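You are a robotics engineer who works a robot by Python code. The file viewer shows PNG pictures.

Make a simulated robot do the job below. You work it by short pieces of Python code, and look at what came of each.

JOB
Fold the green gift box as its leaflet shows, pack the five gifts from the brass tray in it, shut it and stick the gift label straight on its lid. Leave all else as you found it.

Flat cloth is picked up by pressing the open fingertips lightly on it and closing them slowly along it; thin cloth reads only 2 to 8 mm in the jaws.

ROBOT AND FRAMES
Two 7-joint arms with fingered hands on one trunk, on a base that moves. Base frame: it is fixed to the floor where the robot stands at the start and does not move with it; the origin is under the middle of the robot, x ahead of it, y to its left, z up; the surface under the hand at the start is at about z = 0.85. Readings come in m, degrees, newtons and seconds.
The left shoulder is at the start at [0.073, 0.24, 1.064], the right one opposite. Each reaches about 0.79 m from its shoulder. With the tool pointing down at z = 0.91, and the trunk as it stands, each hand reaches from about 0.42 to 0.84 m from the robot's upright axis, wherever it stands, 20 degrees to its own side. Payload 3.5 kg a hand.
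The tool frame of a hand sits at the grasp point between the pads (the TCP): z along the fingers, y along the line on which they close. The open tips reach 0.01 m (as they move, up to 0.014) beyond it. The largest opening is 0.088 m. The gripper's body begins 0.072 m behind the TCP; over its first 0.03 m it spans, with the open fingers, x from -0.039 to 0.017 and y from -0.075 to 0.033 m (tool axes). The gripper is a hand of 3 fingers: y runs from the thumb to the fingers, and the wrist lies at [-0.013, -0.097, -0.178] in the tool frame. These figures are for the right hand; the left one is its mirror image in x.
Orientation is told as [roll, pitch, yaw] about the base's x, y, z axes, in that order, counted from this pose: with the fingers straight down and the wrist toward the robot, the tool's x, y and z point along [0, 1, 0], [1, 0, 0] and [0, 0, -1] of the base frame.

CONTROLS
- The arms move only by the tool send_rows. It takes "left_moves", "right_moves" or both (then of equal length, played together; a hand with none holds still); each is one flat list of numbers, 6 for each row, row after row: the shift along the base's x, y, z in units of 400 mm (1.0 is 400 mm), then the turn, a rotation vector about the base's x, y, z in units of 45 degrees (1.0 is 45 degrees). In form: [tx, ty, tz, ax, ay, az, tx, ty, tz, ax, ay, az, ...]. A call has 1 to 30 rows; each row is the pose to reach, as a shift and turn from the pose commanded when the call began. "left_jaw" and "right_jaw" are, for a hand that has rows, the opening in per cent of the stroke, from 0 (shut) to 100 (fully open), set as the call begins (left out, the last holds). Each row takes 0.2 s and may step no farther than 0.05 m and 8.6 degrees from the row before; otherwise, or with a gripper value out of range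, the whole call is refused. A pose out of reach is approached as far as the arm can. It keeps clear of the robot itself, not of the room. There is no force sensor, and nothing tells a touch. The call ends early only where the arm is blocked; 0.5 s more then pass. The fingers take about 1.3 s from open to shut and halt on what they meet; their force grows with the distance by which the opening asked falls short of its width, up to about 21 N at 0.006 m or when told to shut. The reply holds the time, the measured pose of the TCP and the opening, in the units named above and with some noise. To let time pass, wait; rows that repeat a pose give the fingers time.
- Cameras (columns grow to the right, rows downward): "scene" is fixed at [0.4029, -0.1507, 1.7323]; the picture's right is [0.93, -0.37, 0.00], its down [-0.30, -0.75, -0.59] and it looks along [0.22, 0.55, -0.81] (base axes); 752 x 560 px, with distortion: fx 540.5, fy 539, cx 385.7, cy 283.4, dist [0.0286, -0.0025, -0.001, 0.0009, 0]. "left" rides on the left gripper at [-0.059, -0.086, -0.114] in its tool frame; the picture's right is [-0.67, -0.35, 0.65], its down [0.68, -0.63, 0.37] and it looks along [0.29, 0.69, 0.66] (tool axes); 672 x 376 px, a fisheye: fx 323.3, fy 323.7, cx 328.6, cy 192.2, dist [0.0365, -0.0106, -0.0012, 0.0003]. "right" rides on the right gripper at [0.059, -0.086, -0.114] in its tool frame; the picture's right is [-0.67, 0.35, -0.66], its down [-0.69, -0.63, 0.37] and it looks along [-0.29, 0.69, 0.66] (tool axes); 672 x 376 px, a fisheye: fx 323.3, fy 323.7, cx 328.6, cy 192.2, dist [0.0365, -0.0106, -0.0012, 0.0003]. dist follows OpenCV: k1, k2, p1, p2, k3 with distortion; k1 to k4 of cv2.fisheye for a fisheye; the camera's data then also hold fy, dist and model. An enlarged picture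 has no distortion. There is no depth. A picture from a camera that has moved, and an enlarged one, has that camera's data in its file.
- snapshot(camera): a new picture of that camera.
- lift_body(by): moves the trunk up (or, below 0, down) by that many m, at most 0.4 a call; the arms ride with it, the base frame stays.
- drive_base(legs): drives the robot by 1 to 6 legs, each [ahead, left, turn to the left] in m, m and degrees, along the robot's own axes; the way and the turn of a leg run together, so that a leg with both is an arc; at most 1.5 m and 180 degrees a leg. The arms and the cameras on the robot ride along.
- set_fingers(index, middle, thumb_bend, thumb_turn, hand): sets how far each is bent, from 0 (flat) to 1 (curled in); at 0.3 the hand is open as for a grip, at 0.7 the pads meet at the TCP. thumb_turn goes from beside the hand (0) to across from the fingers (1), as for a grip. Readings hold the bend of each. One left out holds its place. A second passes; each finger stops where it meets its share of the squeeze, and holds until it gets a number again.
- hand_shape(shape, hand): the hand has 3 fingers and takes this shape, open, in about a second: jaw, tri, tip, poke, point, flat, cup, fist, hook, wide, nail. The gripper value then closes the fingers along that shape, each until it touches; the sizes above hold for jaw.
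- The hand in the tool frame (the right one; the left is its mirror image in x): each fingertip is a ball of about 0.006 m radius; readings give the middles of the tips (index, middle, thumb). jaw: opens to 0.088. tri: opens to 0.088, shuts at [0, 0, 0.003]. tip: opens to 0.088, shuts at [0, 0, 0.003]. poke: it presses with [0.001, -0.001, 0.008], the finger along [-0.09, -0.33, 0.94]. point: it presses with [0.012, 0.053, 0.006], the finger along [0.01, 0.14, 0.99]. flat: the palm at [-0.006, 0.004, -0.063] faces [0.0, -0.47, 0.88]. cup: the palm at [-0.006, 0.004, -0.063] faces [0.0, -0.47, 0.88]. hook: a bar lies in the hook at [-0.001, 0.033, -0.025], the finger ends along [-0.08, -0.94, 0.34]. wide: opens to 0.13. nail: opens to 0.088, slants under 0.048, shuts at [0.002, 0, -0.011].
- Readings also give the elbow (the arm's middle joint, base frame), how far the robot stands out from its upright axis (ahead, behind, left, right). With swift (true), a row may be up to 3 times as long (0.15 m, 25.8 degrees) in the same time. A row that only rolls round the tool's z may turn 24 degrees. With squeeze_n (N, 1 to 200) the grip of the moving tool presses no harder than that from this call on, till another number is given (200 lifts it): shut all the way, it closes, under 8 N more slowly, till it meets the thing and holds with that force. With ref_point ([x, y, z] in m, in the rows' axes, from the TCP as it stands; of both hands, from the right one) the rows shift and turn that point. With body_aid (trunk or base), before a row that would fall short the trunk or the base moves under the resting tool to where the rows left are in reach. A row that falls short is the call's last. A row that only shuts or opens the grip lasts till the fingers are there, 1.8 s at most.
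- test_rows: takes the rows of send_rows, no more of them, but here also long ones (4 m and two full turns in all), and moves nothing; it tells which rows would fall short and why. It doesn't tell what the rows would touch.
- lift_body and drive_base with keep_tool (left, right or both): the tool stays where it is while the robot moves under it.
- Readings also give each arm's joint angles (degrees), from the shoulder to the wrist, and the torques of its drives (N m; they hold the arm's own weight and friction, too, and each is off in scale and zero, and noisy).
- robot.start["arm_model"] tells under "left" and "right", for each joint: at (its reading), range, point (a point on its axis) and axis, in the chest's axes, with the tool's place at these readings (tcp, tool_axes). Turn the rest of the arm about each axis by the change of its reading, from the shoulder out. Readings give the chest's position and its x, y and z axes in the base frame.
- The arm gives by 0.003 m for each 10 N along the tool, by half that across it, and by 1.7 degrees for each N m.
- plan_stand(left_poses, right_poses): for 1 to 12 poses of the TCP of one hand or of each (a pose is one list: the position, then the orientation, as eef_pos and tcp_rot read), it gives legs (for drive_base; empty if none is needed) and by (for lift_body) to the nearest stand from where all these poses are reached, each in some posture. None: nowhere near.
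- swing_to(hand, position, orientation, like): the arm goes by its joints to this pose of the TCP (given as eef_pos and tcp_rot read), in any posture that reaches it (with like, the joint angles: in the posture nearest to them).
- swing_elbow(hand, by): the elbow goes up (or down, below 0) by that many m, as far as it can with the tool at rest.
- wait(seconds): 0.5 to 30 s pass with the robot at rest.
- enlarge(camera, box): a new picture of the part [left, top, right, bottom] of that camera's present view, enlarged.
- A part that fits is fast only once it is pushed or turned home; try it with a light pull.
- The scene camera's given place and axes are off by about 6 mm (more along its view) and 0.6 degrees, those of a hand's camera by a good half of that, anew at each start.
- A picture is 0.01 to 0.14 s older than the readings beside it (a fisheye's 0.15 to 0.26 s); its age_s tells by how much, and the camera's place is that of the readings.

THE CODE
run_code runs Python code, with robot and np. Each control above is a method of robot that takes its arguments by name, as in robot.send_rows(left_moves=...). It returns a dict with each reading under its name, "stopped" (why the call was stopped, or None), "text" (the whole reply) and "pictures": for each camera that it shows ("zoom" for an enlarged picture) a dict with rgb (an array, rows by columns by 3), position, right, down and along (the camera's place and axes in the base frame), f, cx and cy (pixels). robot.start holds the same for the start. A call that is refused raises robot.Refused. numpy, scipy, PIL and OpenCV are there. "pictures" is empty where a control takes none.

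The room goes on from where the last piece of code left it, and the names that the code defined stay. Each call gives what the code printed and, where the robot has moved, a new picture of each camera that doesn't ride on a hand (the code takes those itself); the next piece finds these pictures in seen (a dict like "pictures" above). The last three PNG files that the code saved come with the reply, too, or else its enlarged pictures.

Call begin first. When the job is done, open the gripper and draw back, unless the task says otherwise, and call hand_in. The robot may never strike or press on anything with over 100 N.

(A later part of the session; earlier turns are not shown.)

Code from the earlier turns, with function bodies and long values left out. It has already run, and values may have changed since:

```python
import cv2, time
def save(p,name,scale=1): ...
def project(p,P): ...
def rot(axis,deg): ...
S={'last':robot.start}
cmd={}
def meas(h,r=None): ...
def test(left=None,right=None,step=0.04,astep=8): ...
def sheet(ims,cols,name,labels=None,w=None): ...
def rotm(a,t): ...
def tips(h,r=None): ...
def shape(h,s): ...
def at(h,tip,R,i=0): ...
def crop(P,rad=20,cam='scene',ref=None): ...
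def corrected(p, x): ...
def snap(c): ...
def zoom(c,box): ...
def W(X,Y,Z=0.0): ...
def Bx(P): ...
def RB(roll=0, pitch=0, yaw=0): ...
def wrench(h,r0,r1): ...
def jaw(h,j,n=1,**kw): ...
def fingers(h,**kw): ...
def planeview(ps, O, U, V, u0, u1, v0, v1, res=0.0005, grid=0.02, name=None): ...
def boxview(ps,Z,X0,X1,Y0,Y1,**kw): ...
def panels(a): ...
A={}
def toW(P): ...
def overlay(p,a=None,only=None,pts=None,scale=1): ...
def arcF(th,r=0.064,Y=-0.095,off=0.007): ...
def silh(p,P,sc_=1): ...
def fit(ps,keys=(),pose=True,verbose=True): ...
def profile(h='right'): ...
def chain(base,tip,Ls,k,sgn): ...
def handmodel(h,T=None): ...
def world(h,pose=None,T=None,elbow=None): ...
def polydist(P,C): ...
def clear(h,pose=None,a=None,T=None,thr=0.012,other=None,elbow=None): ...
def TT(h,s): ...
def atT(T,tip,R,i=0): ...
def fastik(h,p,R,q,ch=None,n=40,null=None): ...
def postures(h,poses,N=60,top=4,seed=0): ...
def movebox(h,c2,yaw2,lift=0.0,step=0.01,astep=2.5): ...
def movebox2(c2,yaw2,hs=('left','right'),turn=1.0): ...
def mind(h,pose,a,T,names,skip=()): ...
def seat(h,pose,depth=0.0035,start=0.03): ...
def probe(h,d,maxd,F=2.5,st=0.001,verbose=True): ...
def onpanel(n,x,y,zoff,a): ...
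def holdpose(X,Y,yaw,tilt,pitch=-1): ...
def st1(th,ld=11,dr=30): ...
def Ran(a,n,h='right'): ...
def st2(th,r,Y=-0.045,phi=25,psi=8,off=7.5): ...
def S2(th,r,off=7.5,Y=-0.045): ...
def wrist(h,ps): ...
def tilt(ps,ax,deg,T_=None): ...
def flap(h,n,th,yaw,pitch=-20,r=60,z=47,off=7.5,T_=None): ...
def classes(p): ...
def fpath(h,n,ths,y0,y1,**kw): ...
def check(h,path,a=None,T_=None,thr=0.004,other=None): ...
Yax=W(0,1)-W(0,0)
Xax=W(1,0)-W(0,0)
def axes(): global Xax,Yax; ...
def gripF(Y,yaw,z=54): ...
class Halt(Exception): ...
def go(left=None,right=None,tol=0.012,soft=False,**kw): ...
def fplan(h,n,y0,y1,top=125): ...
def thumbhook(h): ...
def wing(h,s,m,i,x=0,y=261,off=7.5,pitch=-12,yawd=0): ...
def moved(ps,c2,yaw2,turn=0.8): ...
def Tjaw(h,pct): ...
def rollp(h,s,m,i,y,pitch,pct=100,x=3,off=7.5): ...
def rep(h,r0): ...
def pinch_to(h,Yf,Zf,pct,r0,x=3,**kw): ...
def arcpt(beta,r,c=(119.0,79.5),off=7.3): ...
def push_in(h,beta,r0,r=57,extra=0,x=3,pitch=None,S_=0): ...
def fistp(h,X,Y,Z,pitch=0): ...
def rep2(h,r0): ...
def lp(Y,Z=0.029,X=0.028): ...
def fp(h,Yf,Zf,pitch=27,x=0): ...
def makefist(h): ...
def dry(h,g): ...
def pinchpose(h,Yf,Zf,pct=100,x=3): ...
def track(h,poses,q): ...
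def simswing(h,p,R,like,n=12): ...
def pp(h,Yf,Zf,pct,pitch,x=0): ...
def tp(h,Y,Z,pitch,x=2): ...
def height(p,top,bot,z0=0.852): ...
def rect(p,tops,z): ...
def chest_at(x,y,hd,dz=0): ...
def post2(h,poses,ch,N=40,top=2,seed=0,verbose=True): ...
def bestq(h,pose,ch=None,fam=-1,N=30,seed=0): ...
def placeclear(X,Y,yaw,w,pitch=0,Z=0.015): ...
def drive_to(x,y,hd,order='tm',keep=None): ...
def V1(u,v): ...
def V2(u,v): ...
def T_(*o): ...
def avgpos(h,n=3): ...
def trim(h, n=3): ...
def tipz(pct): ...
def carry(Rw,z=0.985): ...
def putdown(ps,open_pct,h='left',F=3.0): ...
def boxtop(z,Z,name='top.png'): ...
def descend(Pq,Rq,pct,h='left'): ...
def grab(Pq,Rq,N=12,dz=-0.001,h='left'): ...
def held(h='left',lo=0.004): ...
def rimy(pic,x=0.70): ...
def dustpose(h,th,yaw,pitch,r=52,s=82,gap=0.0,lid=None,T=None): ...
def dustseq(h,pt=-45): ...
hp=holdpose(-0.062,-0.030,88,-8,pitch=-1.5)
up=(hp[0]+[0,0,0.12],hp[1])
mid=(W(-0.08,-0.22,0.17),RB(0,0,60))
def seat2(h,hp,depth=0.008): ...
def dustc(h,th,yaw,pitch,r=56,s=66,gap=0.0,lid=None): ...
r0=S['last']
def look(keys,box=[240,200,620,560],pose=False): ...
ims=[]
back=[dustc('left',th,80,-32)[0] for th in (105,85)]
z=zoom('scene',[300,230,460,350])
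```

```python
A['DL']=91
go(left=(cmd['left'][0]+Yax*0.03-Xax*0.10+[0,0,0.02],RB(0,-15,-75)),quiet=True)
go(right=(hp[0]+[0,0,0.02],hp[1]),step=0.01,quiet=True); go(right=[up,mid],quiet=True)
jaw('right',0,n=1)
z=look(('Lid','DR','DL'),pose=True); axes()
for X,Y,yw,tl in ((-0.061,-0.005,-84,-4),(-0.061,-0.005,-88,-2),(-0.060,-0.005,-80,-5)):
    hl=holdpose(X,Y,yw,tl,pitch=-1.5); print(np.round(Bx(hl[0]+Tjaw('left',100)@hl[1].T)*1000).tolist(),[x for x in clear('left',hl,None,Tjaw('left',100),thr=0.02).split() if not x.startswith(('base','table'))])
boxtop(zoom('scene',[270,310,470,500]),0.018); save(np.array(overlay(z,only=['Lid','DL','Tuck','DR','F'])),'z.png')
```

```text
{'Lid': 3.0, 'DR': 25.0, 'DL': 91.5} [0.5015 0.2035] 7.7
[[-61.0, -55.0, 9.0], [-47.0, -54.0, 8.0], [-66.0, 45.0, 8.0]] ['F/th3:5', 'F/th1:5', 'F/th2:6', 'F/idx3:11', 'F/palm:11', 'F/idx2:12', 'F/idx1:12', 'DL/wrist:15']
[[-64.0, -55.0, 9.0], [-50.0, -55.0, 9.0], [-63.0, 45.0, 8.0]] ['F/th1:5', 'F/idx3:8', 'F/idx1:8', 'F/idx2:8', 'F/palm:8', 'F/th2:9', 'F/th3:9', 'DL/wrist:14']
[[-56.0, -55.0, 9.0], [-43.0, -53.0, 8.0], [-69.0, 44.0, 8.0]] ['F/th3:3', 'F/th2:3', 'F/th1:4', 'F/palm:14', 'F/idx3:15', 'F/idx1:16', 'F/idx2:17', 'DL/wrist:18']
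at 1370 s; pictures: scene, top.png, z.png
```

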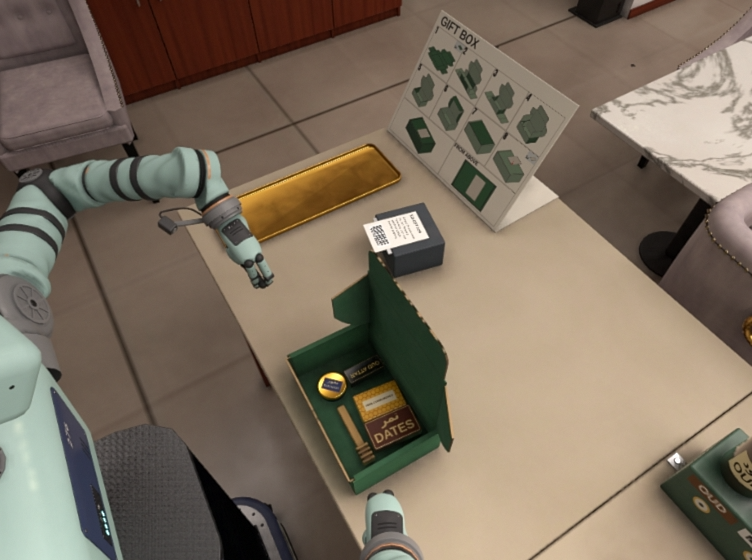

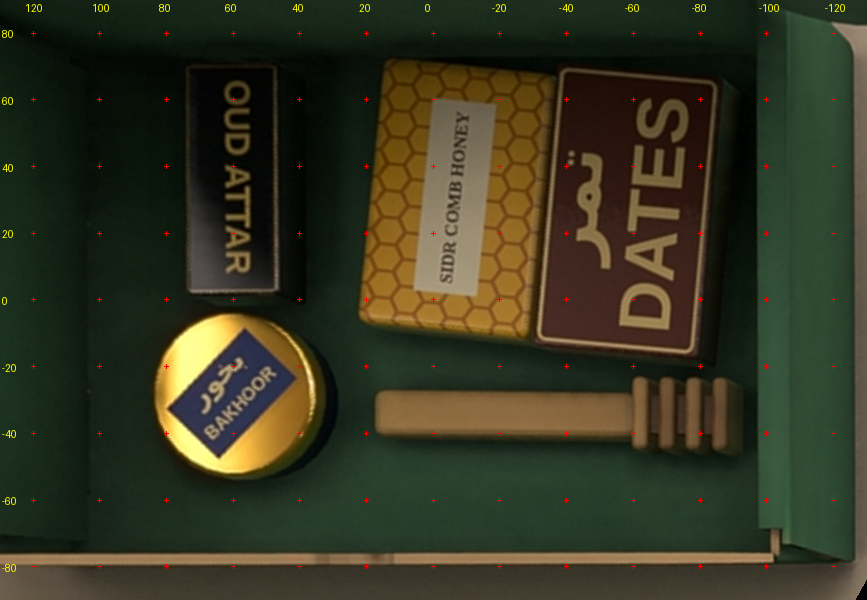

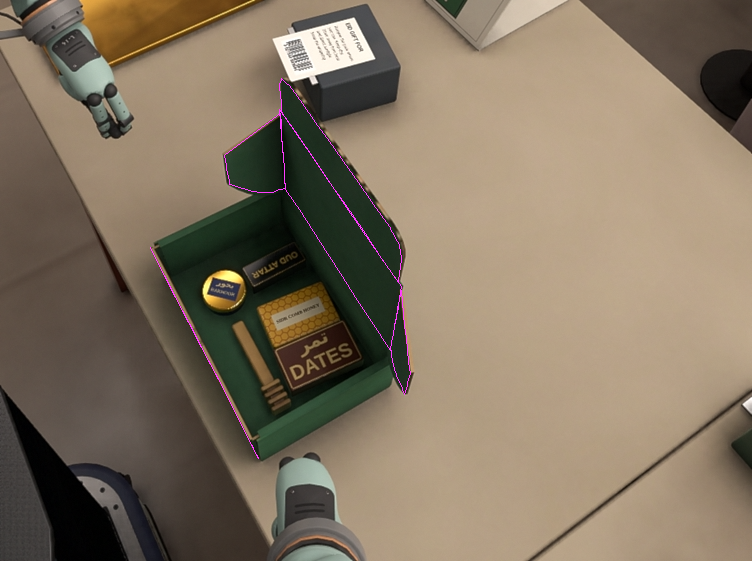

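```python
hl=holdpose(-0.061,-0.005,-88,-3,pitch=-1.5); upl=(hl[0]+[0,0,0.12],hl[1])
ok=check('left',[upl,(hl[0]+[0,0,0.008],hl[1])],T_=Tjaw('left',100),other=world('right'))
s0,a=dustc('right',A['DR'],88,-32,gap=0.010); pre=(s0[0]-Yax*0.06+[0,0,0.01],s0[1])
ok2=check('right',[pre,s0],T_=Tjaw('right',0),thr=0.006,other=world('left',hl,Tjaw('left',100)))
print(test(right=[pre,s0]+[dustc('right',th,yw,-32)[0] for th,yw in ((45,88),(90,85),(125,72))]))
if ok and ok2:
    go(left=upl,left_jaw=100); seat2('left',hl)
    go(right=[pre,s0],step=0.025); print(trim('right',2)); r0=S['last']
    l=snap('left'); z=zoom('scene',[240,200,620,560])
    sheet([np.array(overlay(z,only=['Lid','DL','Tuck','DR','F'])),np.array(overlay(l,only=['Lid','DR']))],2,'z.png')
```

```text
check clear
check clear
every row is in reach
right fingertips at the last pose, as now bent (base frame): [[0.529, 0.141, 0.999], [0.536, 0.108, 0.987], [0.527, 0.127, 1.007]]
left pos [0.4423 0.1907 0.9847] rpy [ -3.   -1.6 -80.3] err mm [0.6 0.3 4.2] deg 0.1 w 0.0807 q [ 70  43 -48 112 113 -84  14] el [0.32 0.54 1.08]
trim [-0.3  1.6  4. ]
[ 2.3  3.3 24.4] [[-65.0, -54.0, 10.0], [-51.0, -55.0, 10.0], [-63.0, 45.0, 8.0]]
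right pos [0.601  0.0385 0.9888] rpy [  0.1 -32.2  95.7] err mm [-2.5 -0.8 -2.4] deg 0.2 w 0.0146 q [ 53  50 -27  76 150 -88 -43] el [ 0.37 -0.25  1.04]
[-2.5 -0.7 -2.4]
at 1384 s; pictures: scene, z.png
```

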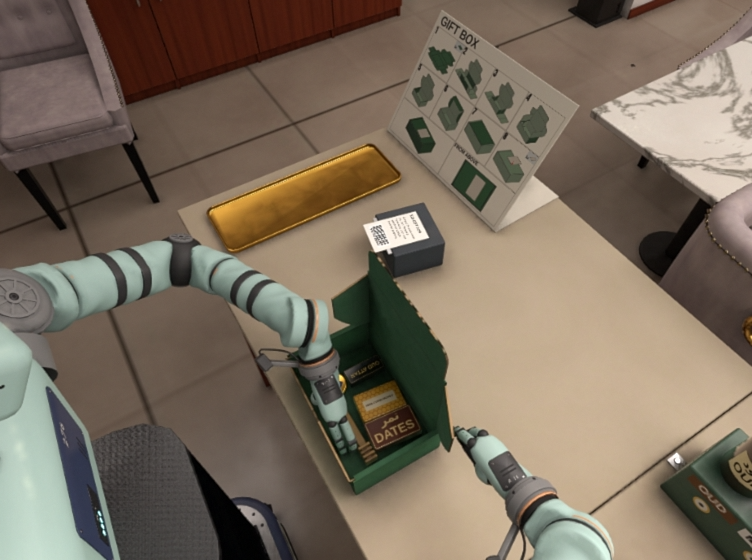

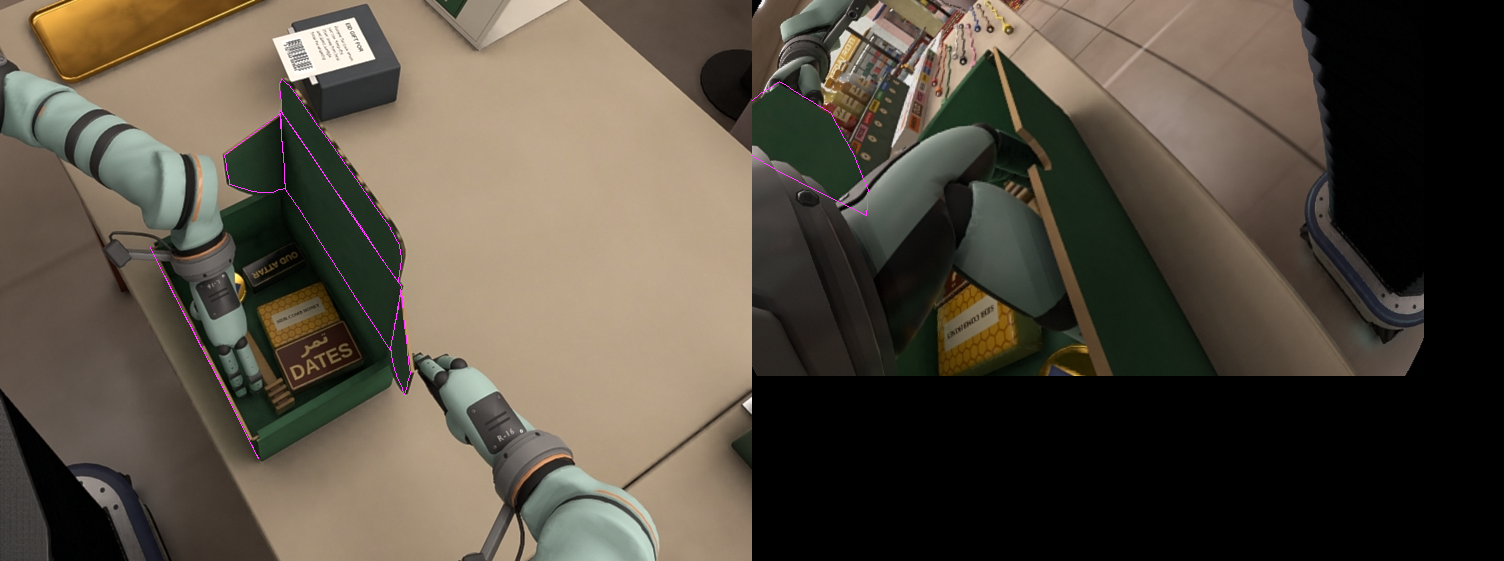

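```python
go(right=(s0[0]+Xax*0.015-Yax*0.03,s0[1]),quiet=True)
jaw('right',25,n=2); jaw('right',2,n=3,squeeze_n=4); print(S['last']['right_fingertips'],S['last']['right_width'])
go(right=s0,step=0.01,quiet=True); r0=S['last']
ims=[]
for k in range(7):
    th=A['DR']+17; ps_,a=dustc('right',th,np.interp(th,[45,125],[88,72]),-32); go(right=ps_,step=0.006,quiet=True); print(round(th),np.round(wrench('right',r0,S['last']),1),end=' ')
    A['DR']=th-8; z=look(('Lid','DR'))
    if k%2==1: ims.append(np.array(overlay(z,only=['Lid','DL','Tuck','DR'])))
    if A['DR']>66 or A['Lid']>24: break
l=snap('left')
sheet([np.array(overlay(z,only=['Lid','DL','Tuck','DR'])),np.array(overlay(l,only=['Lid','DR']))],2,'z.png')
```

```text
[[0.0051, 0.0077, 0.0041], [-0.0098, 0.0065, 0.0034], [-0.0003, -0.0066, 0.0026]] 0.0008
42 [ 0.6 -0.5  0.1] {'Lid': 7.0, 'DR': 50.0} [0.5015 0.2035] 7.7
67 [ 0.7 -1.1  1. ] {'Lid': 10.0, 'DR': 59.0} [0.5015 0.2035] 7.7
76 [ 0.4 -1.2  0.4] {'Lid': 10.0, 'DR': 68.0} [0.5015 0.2035] 7.7
at 1397 s; pictures: scene, z.png
```

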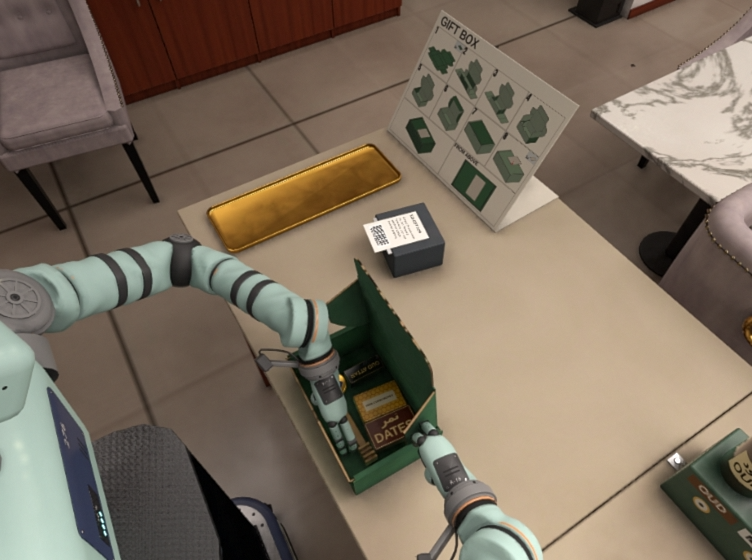

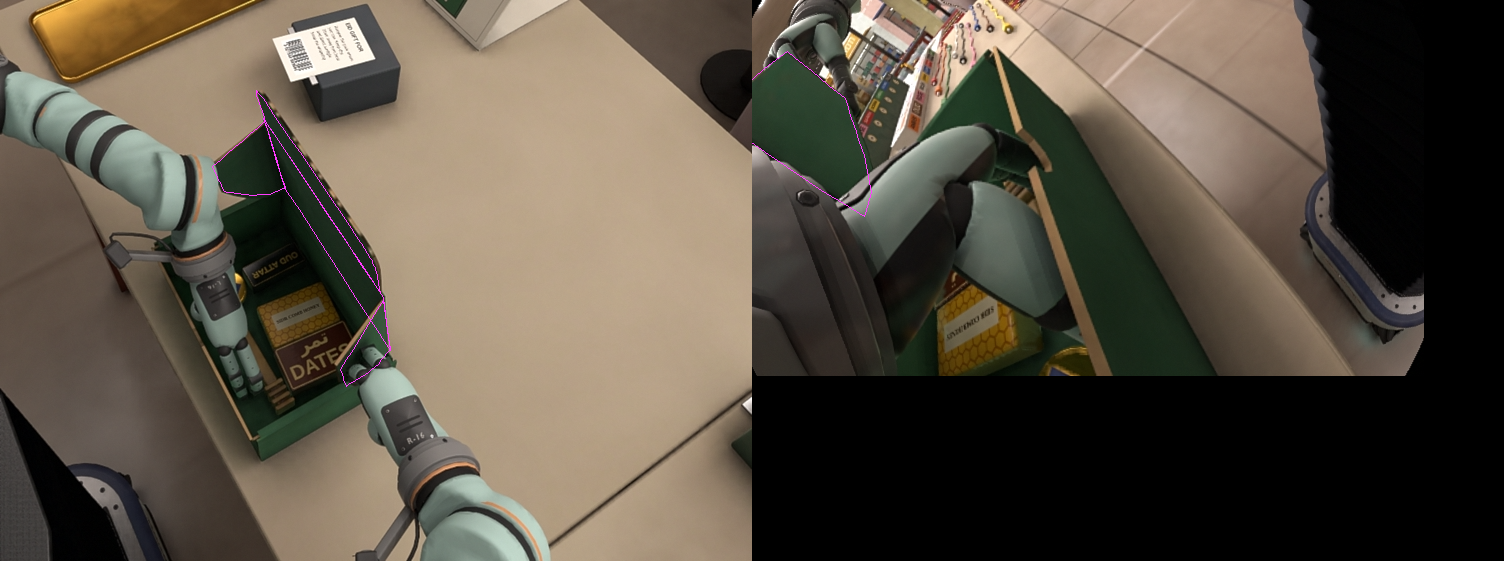

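```python
def edgeang(z,n,lo,hi,pts=None):
    sg=1 if n=='DL' else -1; best=[]
    im=z['rgb'].astype(np.float32); sc_im=cv2.GaussianBlur(im[...,0]-im[...,2]*0.5-np.abs(im[...,1]-0.8*im[...,0]),(0,0),1.0)
    for th in np.arange(lo,hi,0.5):
        a=dict(A); a[n]=th; M=panels(a)['T'+n]
        Q=np.array([[298-24*t,sg*(110+65.5*t),1,1] for t in np.linspace(0.35,0.95,14)]) if pts is None else pts
        uv=project(z,toW((Q@M.T)[:,:3]/1000)).astype(np.float32)
        best.append((float(cv2.remap(sc_im,uv[None,:,0],uv[None,:,1],cv2.INTER_LINEAR).mean()),th))
    return max(best)[1]
print(edgeang(z,'DR',55,100))
for th,lid in ((90,8),(102,6),(113,4),(122,3),(128,2.5)):
    A['Lid']=lid; ps_,a=dustc('right',th,np.interp(th,[45,125],[88,72]),-32); go(right=ps_,step=0.006,quiet=True); print(round(th),np.round(wrench('right',r0,S['last']),1),end=' ')
    A['DR']=th; z=look(('Lid',)); e=edgeang(z,'DR',th-18,th+18); A['DR']=e; print('   DR',e)
    if e>126: break
ims=[np.array(overlay(zoom('scene',[370,350,490,470]),only=['Lid','DR']))]
back=[dustc('right',th,80,-32)[0] for th in (105,85)]; back.append((back[-1][0]-Yax*0.07,back[-1][1]))
go(right=back,step=0.008,quiet=True); A['DR']=88; z=look(('Lid',)); A['DR']=edgeang(z,'DR',70,105); print('rest',A['DR'])
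ims.append(np.array(overlay(zoom('scene',[370,350,490,470]),only=['Lid','DR'])))
sheet(ims,2,'z.png')
```

```text
74.5
90 [-1.1 -4.2  2. ] {'Lid': 8.0} [0.5015 0.2035] 7.7
   DR 90.5
102 [-0.6 -2.8  0.4] {'Lid': 6.5} [0.5015 0.2035] 7.7
   DR 110.5
113 [-1.2 -2.1  1. ] {'Lid': 4.5} [0.5015 0.2035] 7.7
   DR 120.5
122 [-2.2 -3.4  1.5] {'Lid': 3.5} [0.5015 0.2035] 7.7
   DR 129.5
{'Lid': 3.0} [0.5015 0.2035] 7.7
rest 90.0
at 1410 s; pictures: scene, z.png
```

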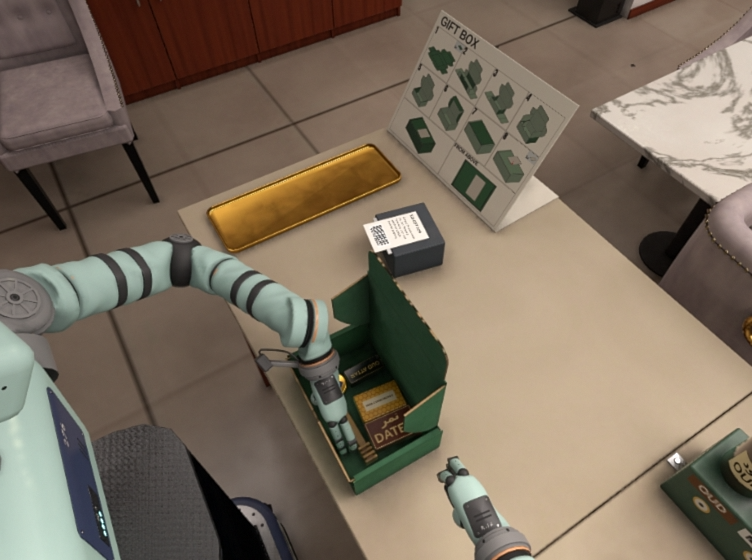

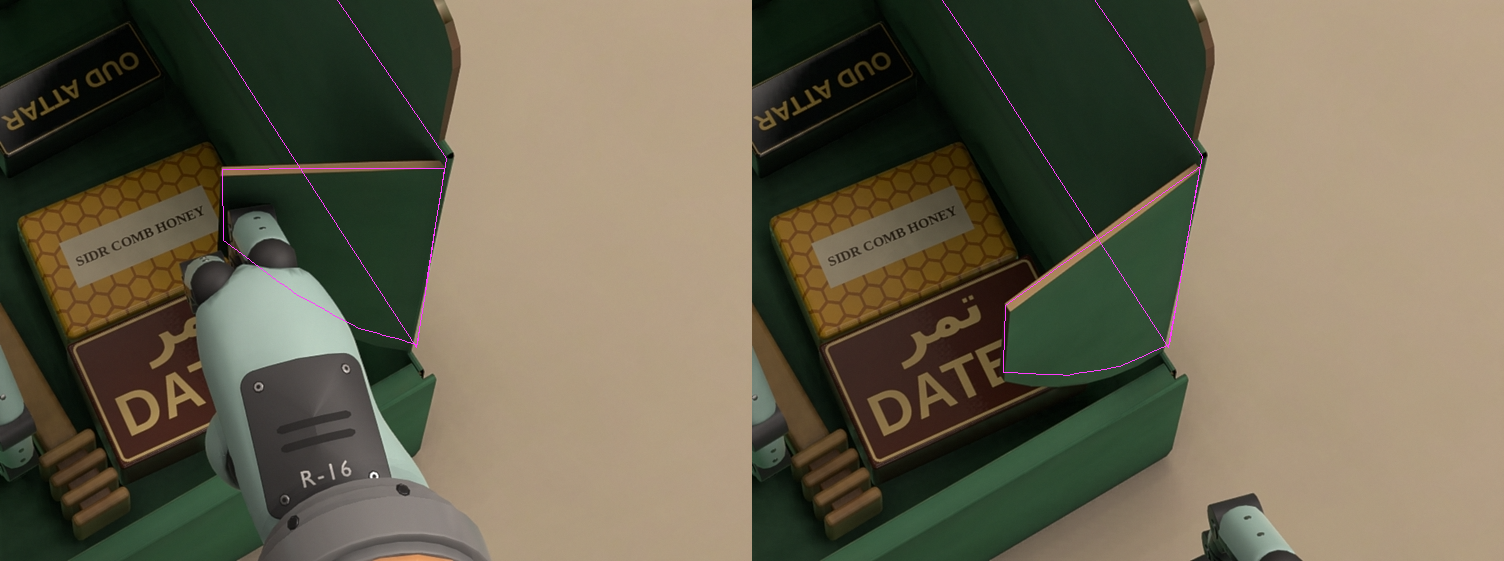

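```python
A['DR']=90
go(left=(hl[0]+[0,0,0.02],hl[1]),step=0.01,quiet=True); go(left=[upl,(W(-0.09,0.18,0.20),RB(0,-5,-60))],quiet=True)
go(right=(W(-0.04,-0.30,0.20),RB(0,-10,60)),quiet=True)
def tuckpose(phi,pitch,lid=3,r=55,Y=0,roll=-15):
    a=dict(A); a.update(Tuck=phi,Lid=lid); P=onpanel('Tuck',305+r,Y,0,a); Rr=RB(0,pitch,0)@rot([0,1,0],roll)
    return (P-Rr@np.array([0,0,0.003]),Rr),a
TK=[(0,-20,3),(15,-35,2),(30,-48,0),(45,-57,-1),(60,-65,-2),(75,-71,-3),(90,-77,-3),(102,-82,-3)]
for phi,pt,lid in TK:
    ps_,a=tuckpose(phi,pt,lid); print(phi,np.round(Bx(ps_[0])*1000),np.round(wrist('left',ps_),3),clear('left',ps_,a,Tjaw('left',3),thr=0.012))
seqT=[tuckpose(*t)[0] for t in TK[::2]+TK[-1:]]
for st in ((0.04,0.13,7.8),(-0.04,0.08,7.8),(-0.08,0.0,7.8),(-0.03,0.10,20)):
    ch=chest_at(*st); print(st)
    o=post2('left',seqT,ch,N=24,verbose=False)
    for fam in (-1,1):
        oo=[x for x in o if np.sign(x[1][0][5])==fam]
        if oo: print('   margin %d'%oo[0][0],[np.round(q).astype(int).tolist() for q in (oo[0][1][0],oo[0][1][-1])])
```

```text
0 [ 76.   1. 286.] [0.421 0.252 1.261] Tuck/idx3:0 Tuck/th3:0 Tuck/mid3:1 Tuck/idx2:6 Tuck/mid2:7
15 [ 65.   1. 283.] [0.383 0.247 1.216] Tuck/idx3:0 Tuck/th3:0 Tuck/mid3:1 Tuck/idx2:6 Tuck/mid2:7
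30 [ 58.   1. 278.] [0.362 0.244 1.169] Tuck/idx3:0 Tuck/th3:0 Tuck/mid3:1 Tuck/idx2:6 Tuck/mid2:7
45 [ 49.   1. 270.] [0.35  0.243 1.131] Tuck/idx3:0 Tuck/th3:0 Tuck/mid3:1 Tuck/idx2:7 Tuck/mid2:8
60 [ 43.   1. 260.] [0.344 0.242 1.093] Tuck/idx3:0 Tuck/th3:0 Tuck/mid3:1 Tuck/idx2:9 Tuck/mid2:9
75 [ 39.   1. 247.] [0.343 0.242 1.06 ] Tuck/idx3:0 Tuck/th3:0 Tuck/mid3:0 Tuck/idx2:10 Tuck/mid2:11
90 [ 36.   1. 233.] [0.345 0.242 1.026] Tuck/mid3:0 Tuck/th3:0 Tuck/idx3:0 Tuck/th2:11 Tuck/mid2:12 Tuck/idx2:12
102 [ 36.   1. 221.] [0.351 0.243 0.998] Tuck/mid3:-1 Tuck/th3:0 Tuck/idx3:0 Tuck/th2:9
(0.04, 0.13, 7.8)
   margin 10 [[81, 36, -41, 112, 73, -113, 112], [63, 39, -77, 120, -30, -98, 130]]
   margin 0 [[75, 27, -31, 112, 164, 123, -159], [40, 28, -53, 120, 93, 68, -111]]
(-0.04, 0.08, 7.8)
   margin 25 [[79, 36, -35, 95, 65, -97, 89], [48, 34, -51, 106, -50, -61, 119]]
(-0.08, 0.0, 7.8)
   margin 30 [[97, 56, -69, 85, 75, -61, 81], [57, 49, -60, 99, -48, -64, 141]]
(-0.03, 0.1, 20)
   margin 29 [[104, 31, -69, 82, 71, -69, 94], [76, 27, -81, 95, -33, -82, 142]]
at 1417 s; pictures: scene
```

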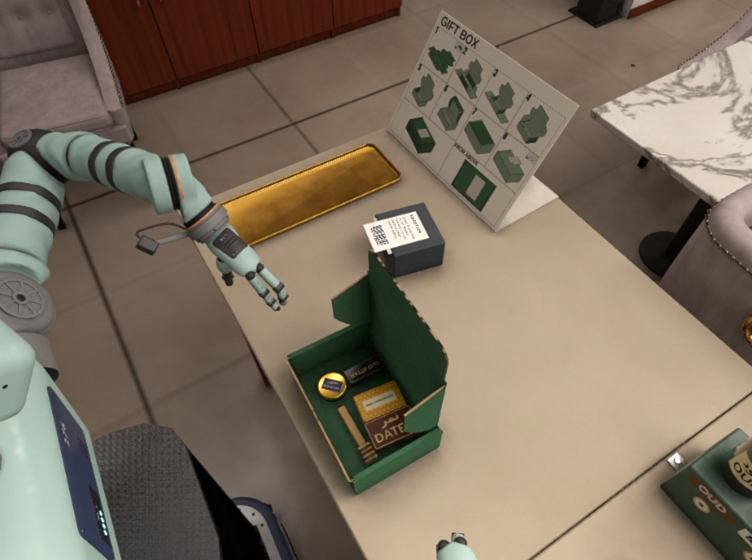

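```python
drive_to(-0.055,0.05,7.8)
z=look(('Lid','Tuck'),pose=True); axes()
g0,a=tuckpose(A['Tuck'],-20,A['Lid']); pre=(g0[0]-g0[1][:,2]*0.05,g0[1])
way=[(W(-0.08,0.05,0.30),g0[1]),pre]
ok=check('left',way+[g0],T_=Tjaw('left',45),thr=0.006,other=world('right'))
print(test(left=way+[g0]+[tuckpose(*t)[0] for t in TK[1:]]))
if ok:
    go(left=way,left_jaw=45); print(trim('left'))
    go(left=g0,step=0.01)
    l=snap('left'); sheet([np.array(overlay(zoom('scene',[300,200,540,400]),only=['Lid','Tuck'])),np.array(overlay(l,only=['Lid','Tuck']))],2,'z.png')
```

```text
base [-0.0552, 0.0508, 7.8] None
{'Lid': 3.0, 'Tuck': 0.0} [0.501  0.2035] 7.7
check clear
every row is in reach
left fingertips at the last pose, as now bent (base frame): [[0.547, 0.205, 1.117], [0.55, 0.22, 1.118], [0.532, 0.208, 1.02]]
left pos [0.557  0.2254 1.1791] rpy [-15.1 -20.    7.9] err mm [-1.1  0.3 -1.9] deg 0.2 w 0.0394 q [ 88  50 -45  95  76 -88  89] el [0.23 0.47 1.18]
[-0.8  0.3 -2.1]
left pos [0.5767 0.2151 1.1356] rpy [-15.2 -20.1   7.8] err mm [ 0.5  0.6 -0. ] deg 0.2 w 0.0394 q [ 85  46 -47  93  69 -83  88] el [0.24 0.45 1.16]
at 1425 s; pictures: scene, z.png
```

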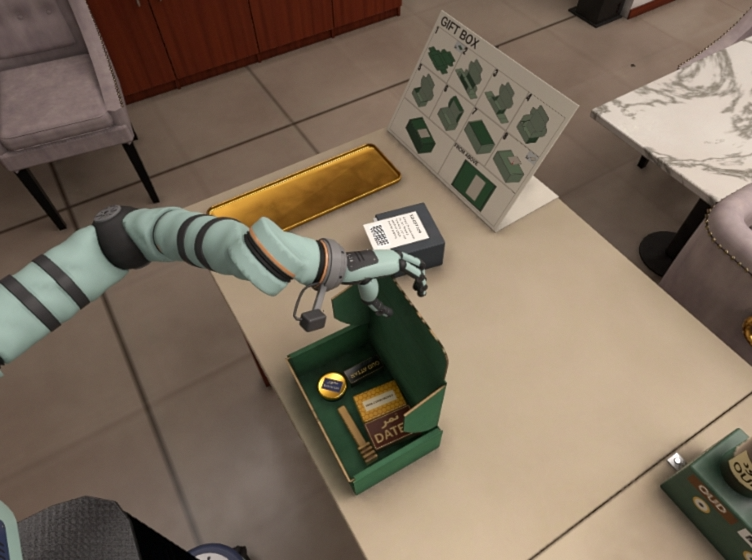

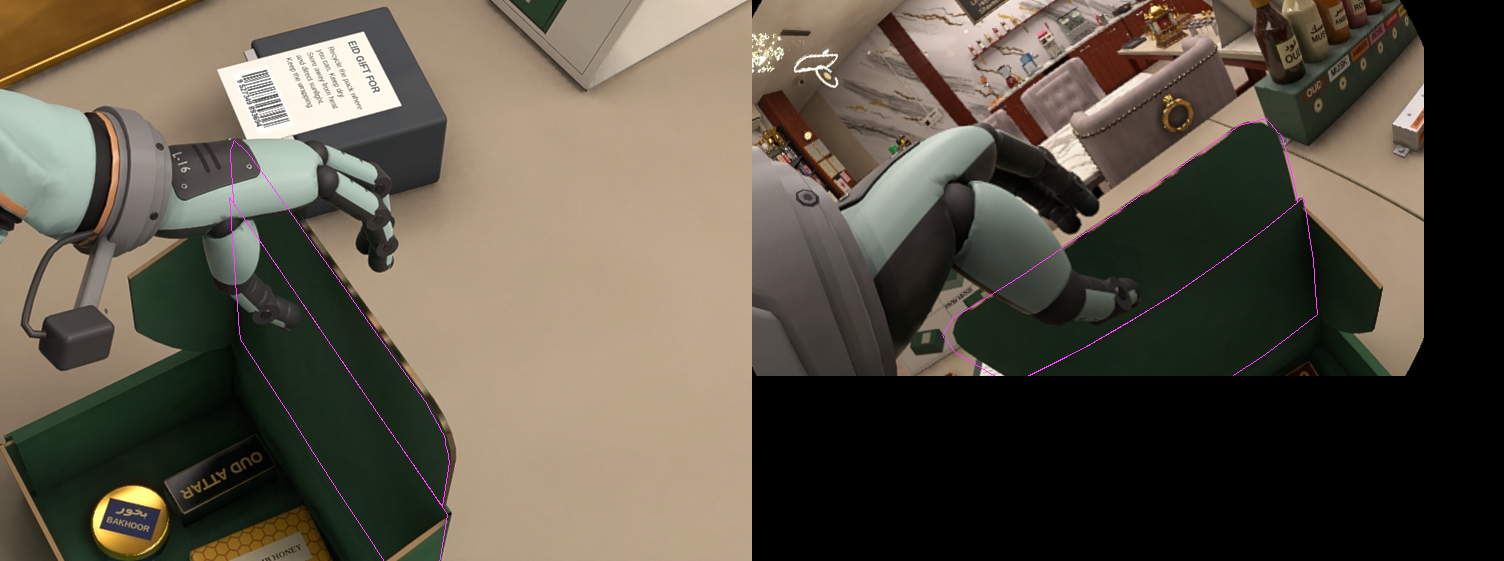

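```python
print(jaw('left',0,n=2,squeeze_n=16)); r0=S['last']; print(r0['left_fingertips'])
ims=[]
for phi,pt,lid in TK[1:4]:
    ps_,a=tuckpose(phi,pt,lid); go(left=ps_,step=0.005,astep=3,quiet=True); print(phi,S['last']['left_width'],np.round(wrench('left',r0,S['last']),1),np.round((meas('left')[0]-cmd['left'][0])*1000,1),end=' ')
    A.update(Tuck=phi,Lid=lid); z=look(('Lid','Tuck'),pose=True); ims.append(np.array(overlay(z,only=['Lid','Tuck','DR','F'])))
sheet(ims,3,'z.png',w=620)
```

```text
0.0
[[-0.0054, 0.0029, 0.0029], [0.011, 0.0017, 0.0032], [-0.0006, -0.0074, 0.0027]]
15 0.0 [-2.2 -0.5  4.5] [2.1 1.  0.3] {'Lid': 2.0, 'Tuck': 16.0} [0.502 0.204] 7.7
30 0.0 [-2.8 -1.5  9.4] [-0.8 -0.5  4.4] {'Lid': 5.5, 'Tuck': 96.0} [0.5035 0.204 ] 8.0
45 0.0 [ 7.1 -3.7 14.9] [-1.7 -0.1  6.6] {'Lid': 5.5, 'Tuck': 113.0} [0.5045 0.205 ] 8.0
at 1432 s; pictures: scene, z.png
```

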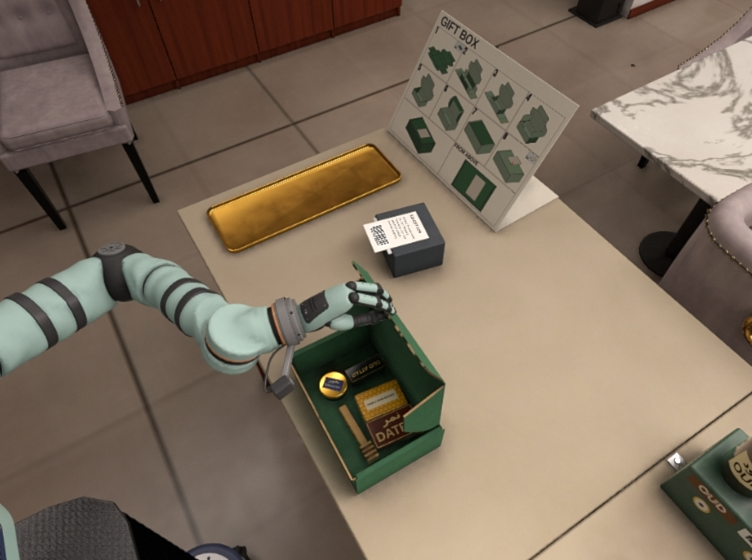

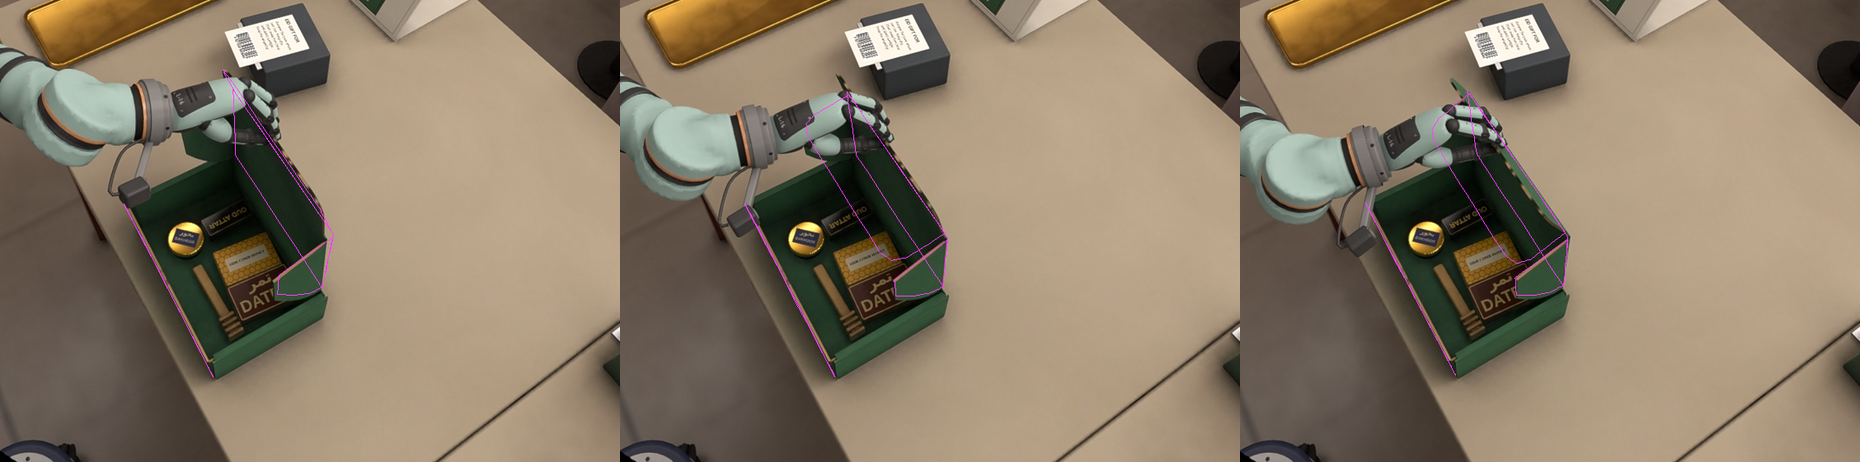

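```python
A['Tuck']=30
z=zoom('scene',[350,270,490,440]); l=snap('left')
TIP=np.array([[373,y,1,1] for y in np.linspace(-80,-25,14)])
print(edgeang(z,'Tuck',5,70,TIP)); A['Tuck']=edgeang(z,'Tuck',5,70,TIP)
print(S['last']['left_fingertips'],np.round(Bx(tips('left'))*1000,1))
sheet([np.array(overlay(z,only=['Lid','Tuck','DR'])),np.array(overlay(l,only=['Lid','Tuck']))],2,'z.png')
```

```text
5.0
[[-0.0041, 0.0063, 0.0032], [0.01, 0.0027, 0.0046], [0.0, -0.0047, 0.0007]] [[ 51.7  -4.8 281. ]
 [ 53.9   8.5 275.3]
 [ 44.6  -0.2 272.5]]
at 1432 s; pictures: z.png
```

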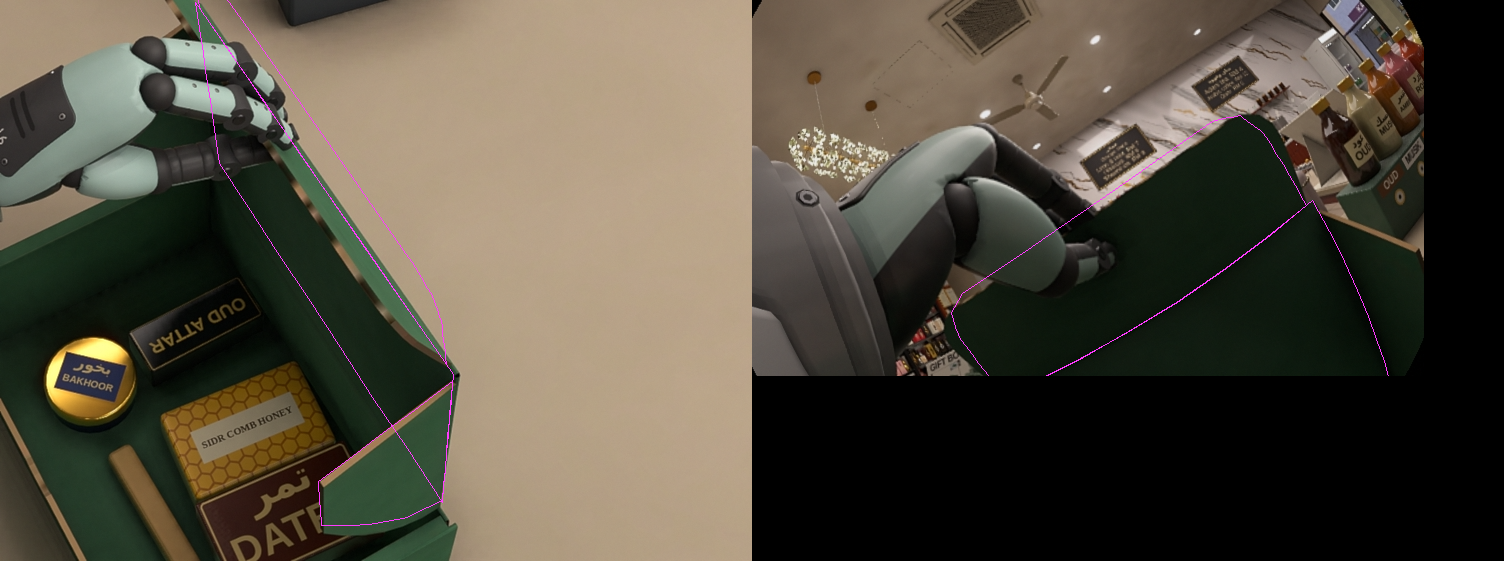

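```python
def tuck_from_hand():
    a=dict(A); a['Tuck']=0; c=Bx(onpanel('Lid',305,0,0,a)); t=Bx(tips('left')); P=(t[0]+t[1])/4+t[2]/2; d=P-c
    return round(float(np.degrees(np.arctan2(-d[0],d[2]))-(A['B']+A['Lid']-90)),1),round(float(np.hypot(d[0],d[2])*1000),1)
ims=[]
for phi,pt,lid in ((52,-57,0),(60,-59,0),(70,-64,0),(80,-70,-1)):
    ps_,a=tuckpose(phi,pt,lid,r=54); go(left=ps_,step=0.004,astep=3,quiet=True); e=(meas('left')[0]-cmd['left'][0])*1000; print(phi,S['last']['left_width'],np.round(e,1),end=' ')
    A.update(Tuck=phi-5); z=look(('Lid',),pose=True); t=tuck_from_hand(); print('    tuck',t); A['Tuck']=t[0]; ims.append(np.array(overlay(zoom('scene',[330,270,490,440]),only=['Lid','Tuck','DR'])))
    if e[2]>11: break
sheet(ims,4,'z.png',w=470)
```

```text
52 0.0 [-2.  -1.5  5.7] {'Lid': 3.5} [0.505  0.2045] 7.7
    tuck (39.3, 53.5)
60 0.0 [-0.  -1.   6.2] {'Lid': 2.0} [0.505 0.205] 7.7
    tuck (50.6, 53.1)
70 0.0 [-1.8 -1.8  4.5] {'Lid': 2.0} [0.5055 0.205 ] 8.0
    tuck (65.0, 53.2)
80 0.0 [-0.6 -1.4  3.1] {'Lid': 2.0} [0.5095 0.206 ] 7.8
    tuck (76.0, 51.8)
at 1436 s; pictures: scene, z.png
```

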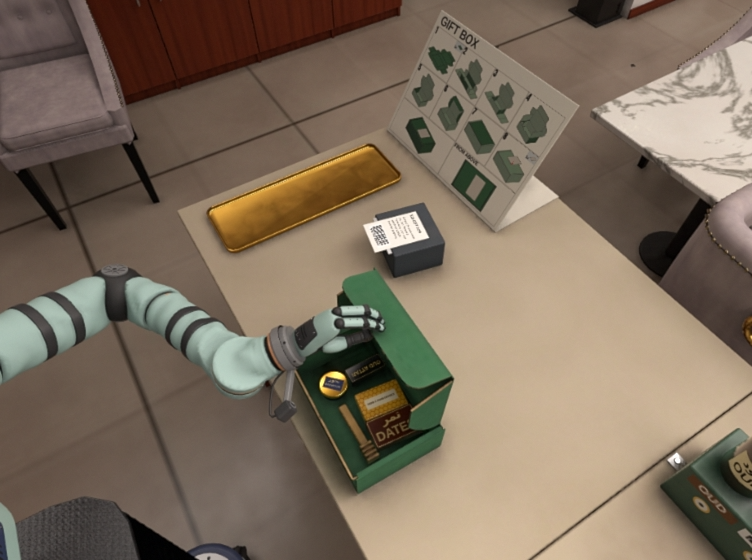

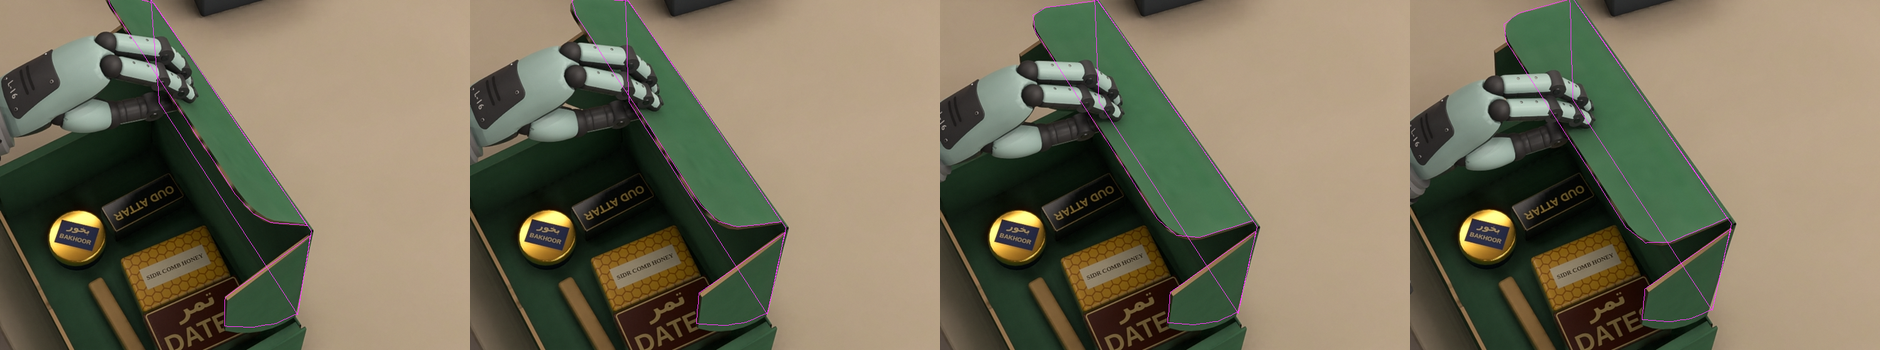

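```python
ims=[]
for phi,pt,lid in ((90,-76,1),(100,-81,1)):
    axes(); ps_,a=tuckpose(phi,pt,lid,r=52); go(left=ps_,step=0.004,astep=3,quiet=True); e=(meas('left')[0]-cmd['left'][0])*1000; print(phi,S['last']['left_width'],np.round(e,1),end=' ')
    A.update(Tuck=phi-3); z=look(('Lid',),pose=True); t=tuck_from_hand(); print('    tuck',t); A['Tuck']=t[0]; ims.append(np.array(overlay(z,only=['Lid','Tuck','DR','F','SR'])))
sheet(ims,2,'z.png')
```

```text
90 0.0 [-1.  -0.9  5.3] {'Lid': 1.5} [0.5095 0.208 ] 7.6
    tuck (87.1, 52.7)
100 0.0 [ 0.1 -1.1  4.1] {'Lid': 1.5} [0.5105 0.209 ] 7.4
    tuck (98.0, 52.1)
at 1438 s; pictures: scene, z.png
```

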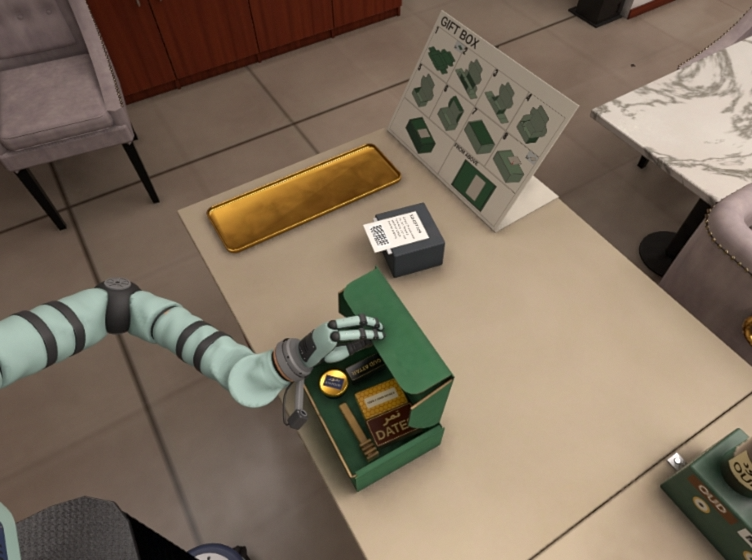

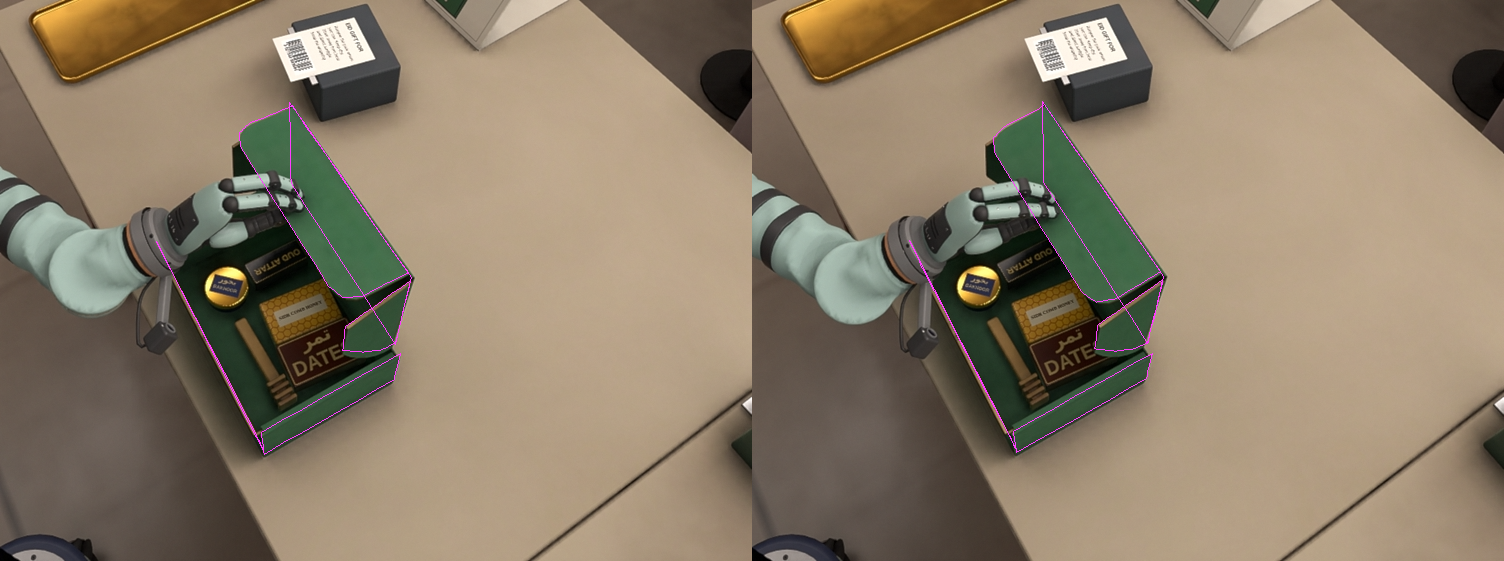

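```python
axes()
go(left=[tuckpose(phi,pt,2,r=52)[0] for phi,pt in ((88,-77),(76,-72),(64,-66))],step=0.006,astep=3,quiet=True)
jaw('left',45,n=3)
p_,R_=cmd['left']; go(left=[(p_-R_[:,2]*0.06,R_),(W(-0.10,0.12,0.28),RB(0,-25,-20))],step=0.02)
A['Tuck']=62; z=look(('Lid','B'),pose=True); axes()
z2=zoom('scene',[330,250,490,440]); l=snap('left')
ims=[]
for t in (58,64): A['Tuck']=t; ims.append(np.array(overlay(z2,only=['Lid','Tuck','DR','DL','F','SR'])))
sheet(ims,2,'z.png')
```

```text
left pos [0.3989 0.3147 1.1322] rpy [ -0.3 -25.  -12.3] err mm [ 3.  -0.4  2.2] deg 0.3 w 0.0393 q [ 70  90 -40 134  78 -64  74] el [0.06 0.58 1.21]
{'Lid': 2.5, 'B': 88.0} [0.5055 0.2075] 7.6
at 1445 s; pictures: scene, z.png
```

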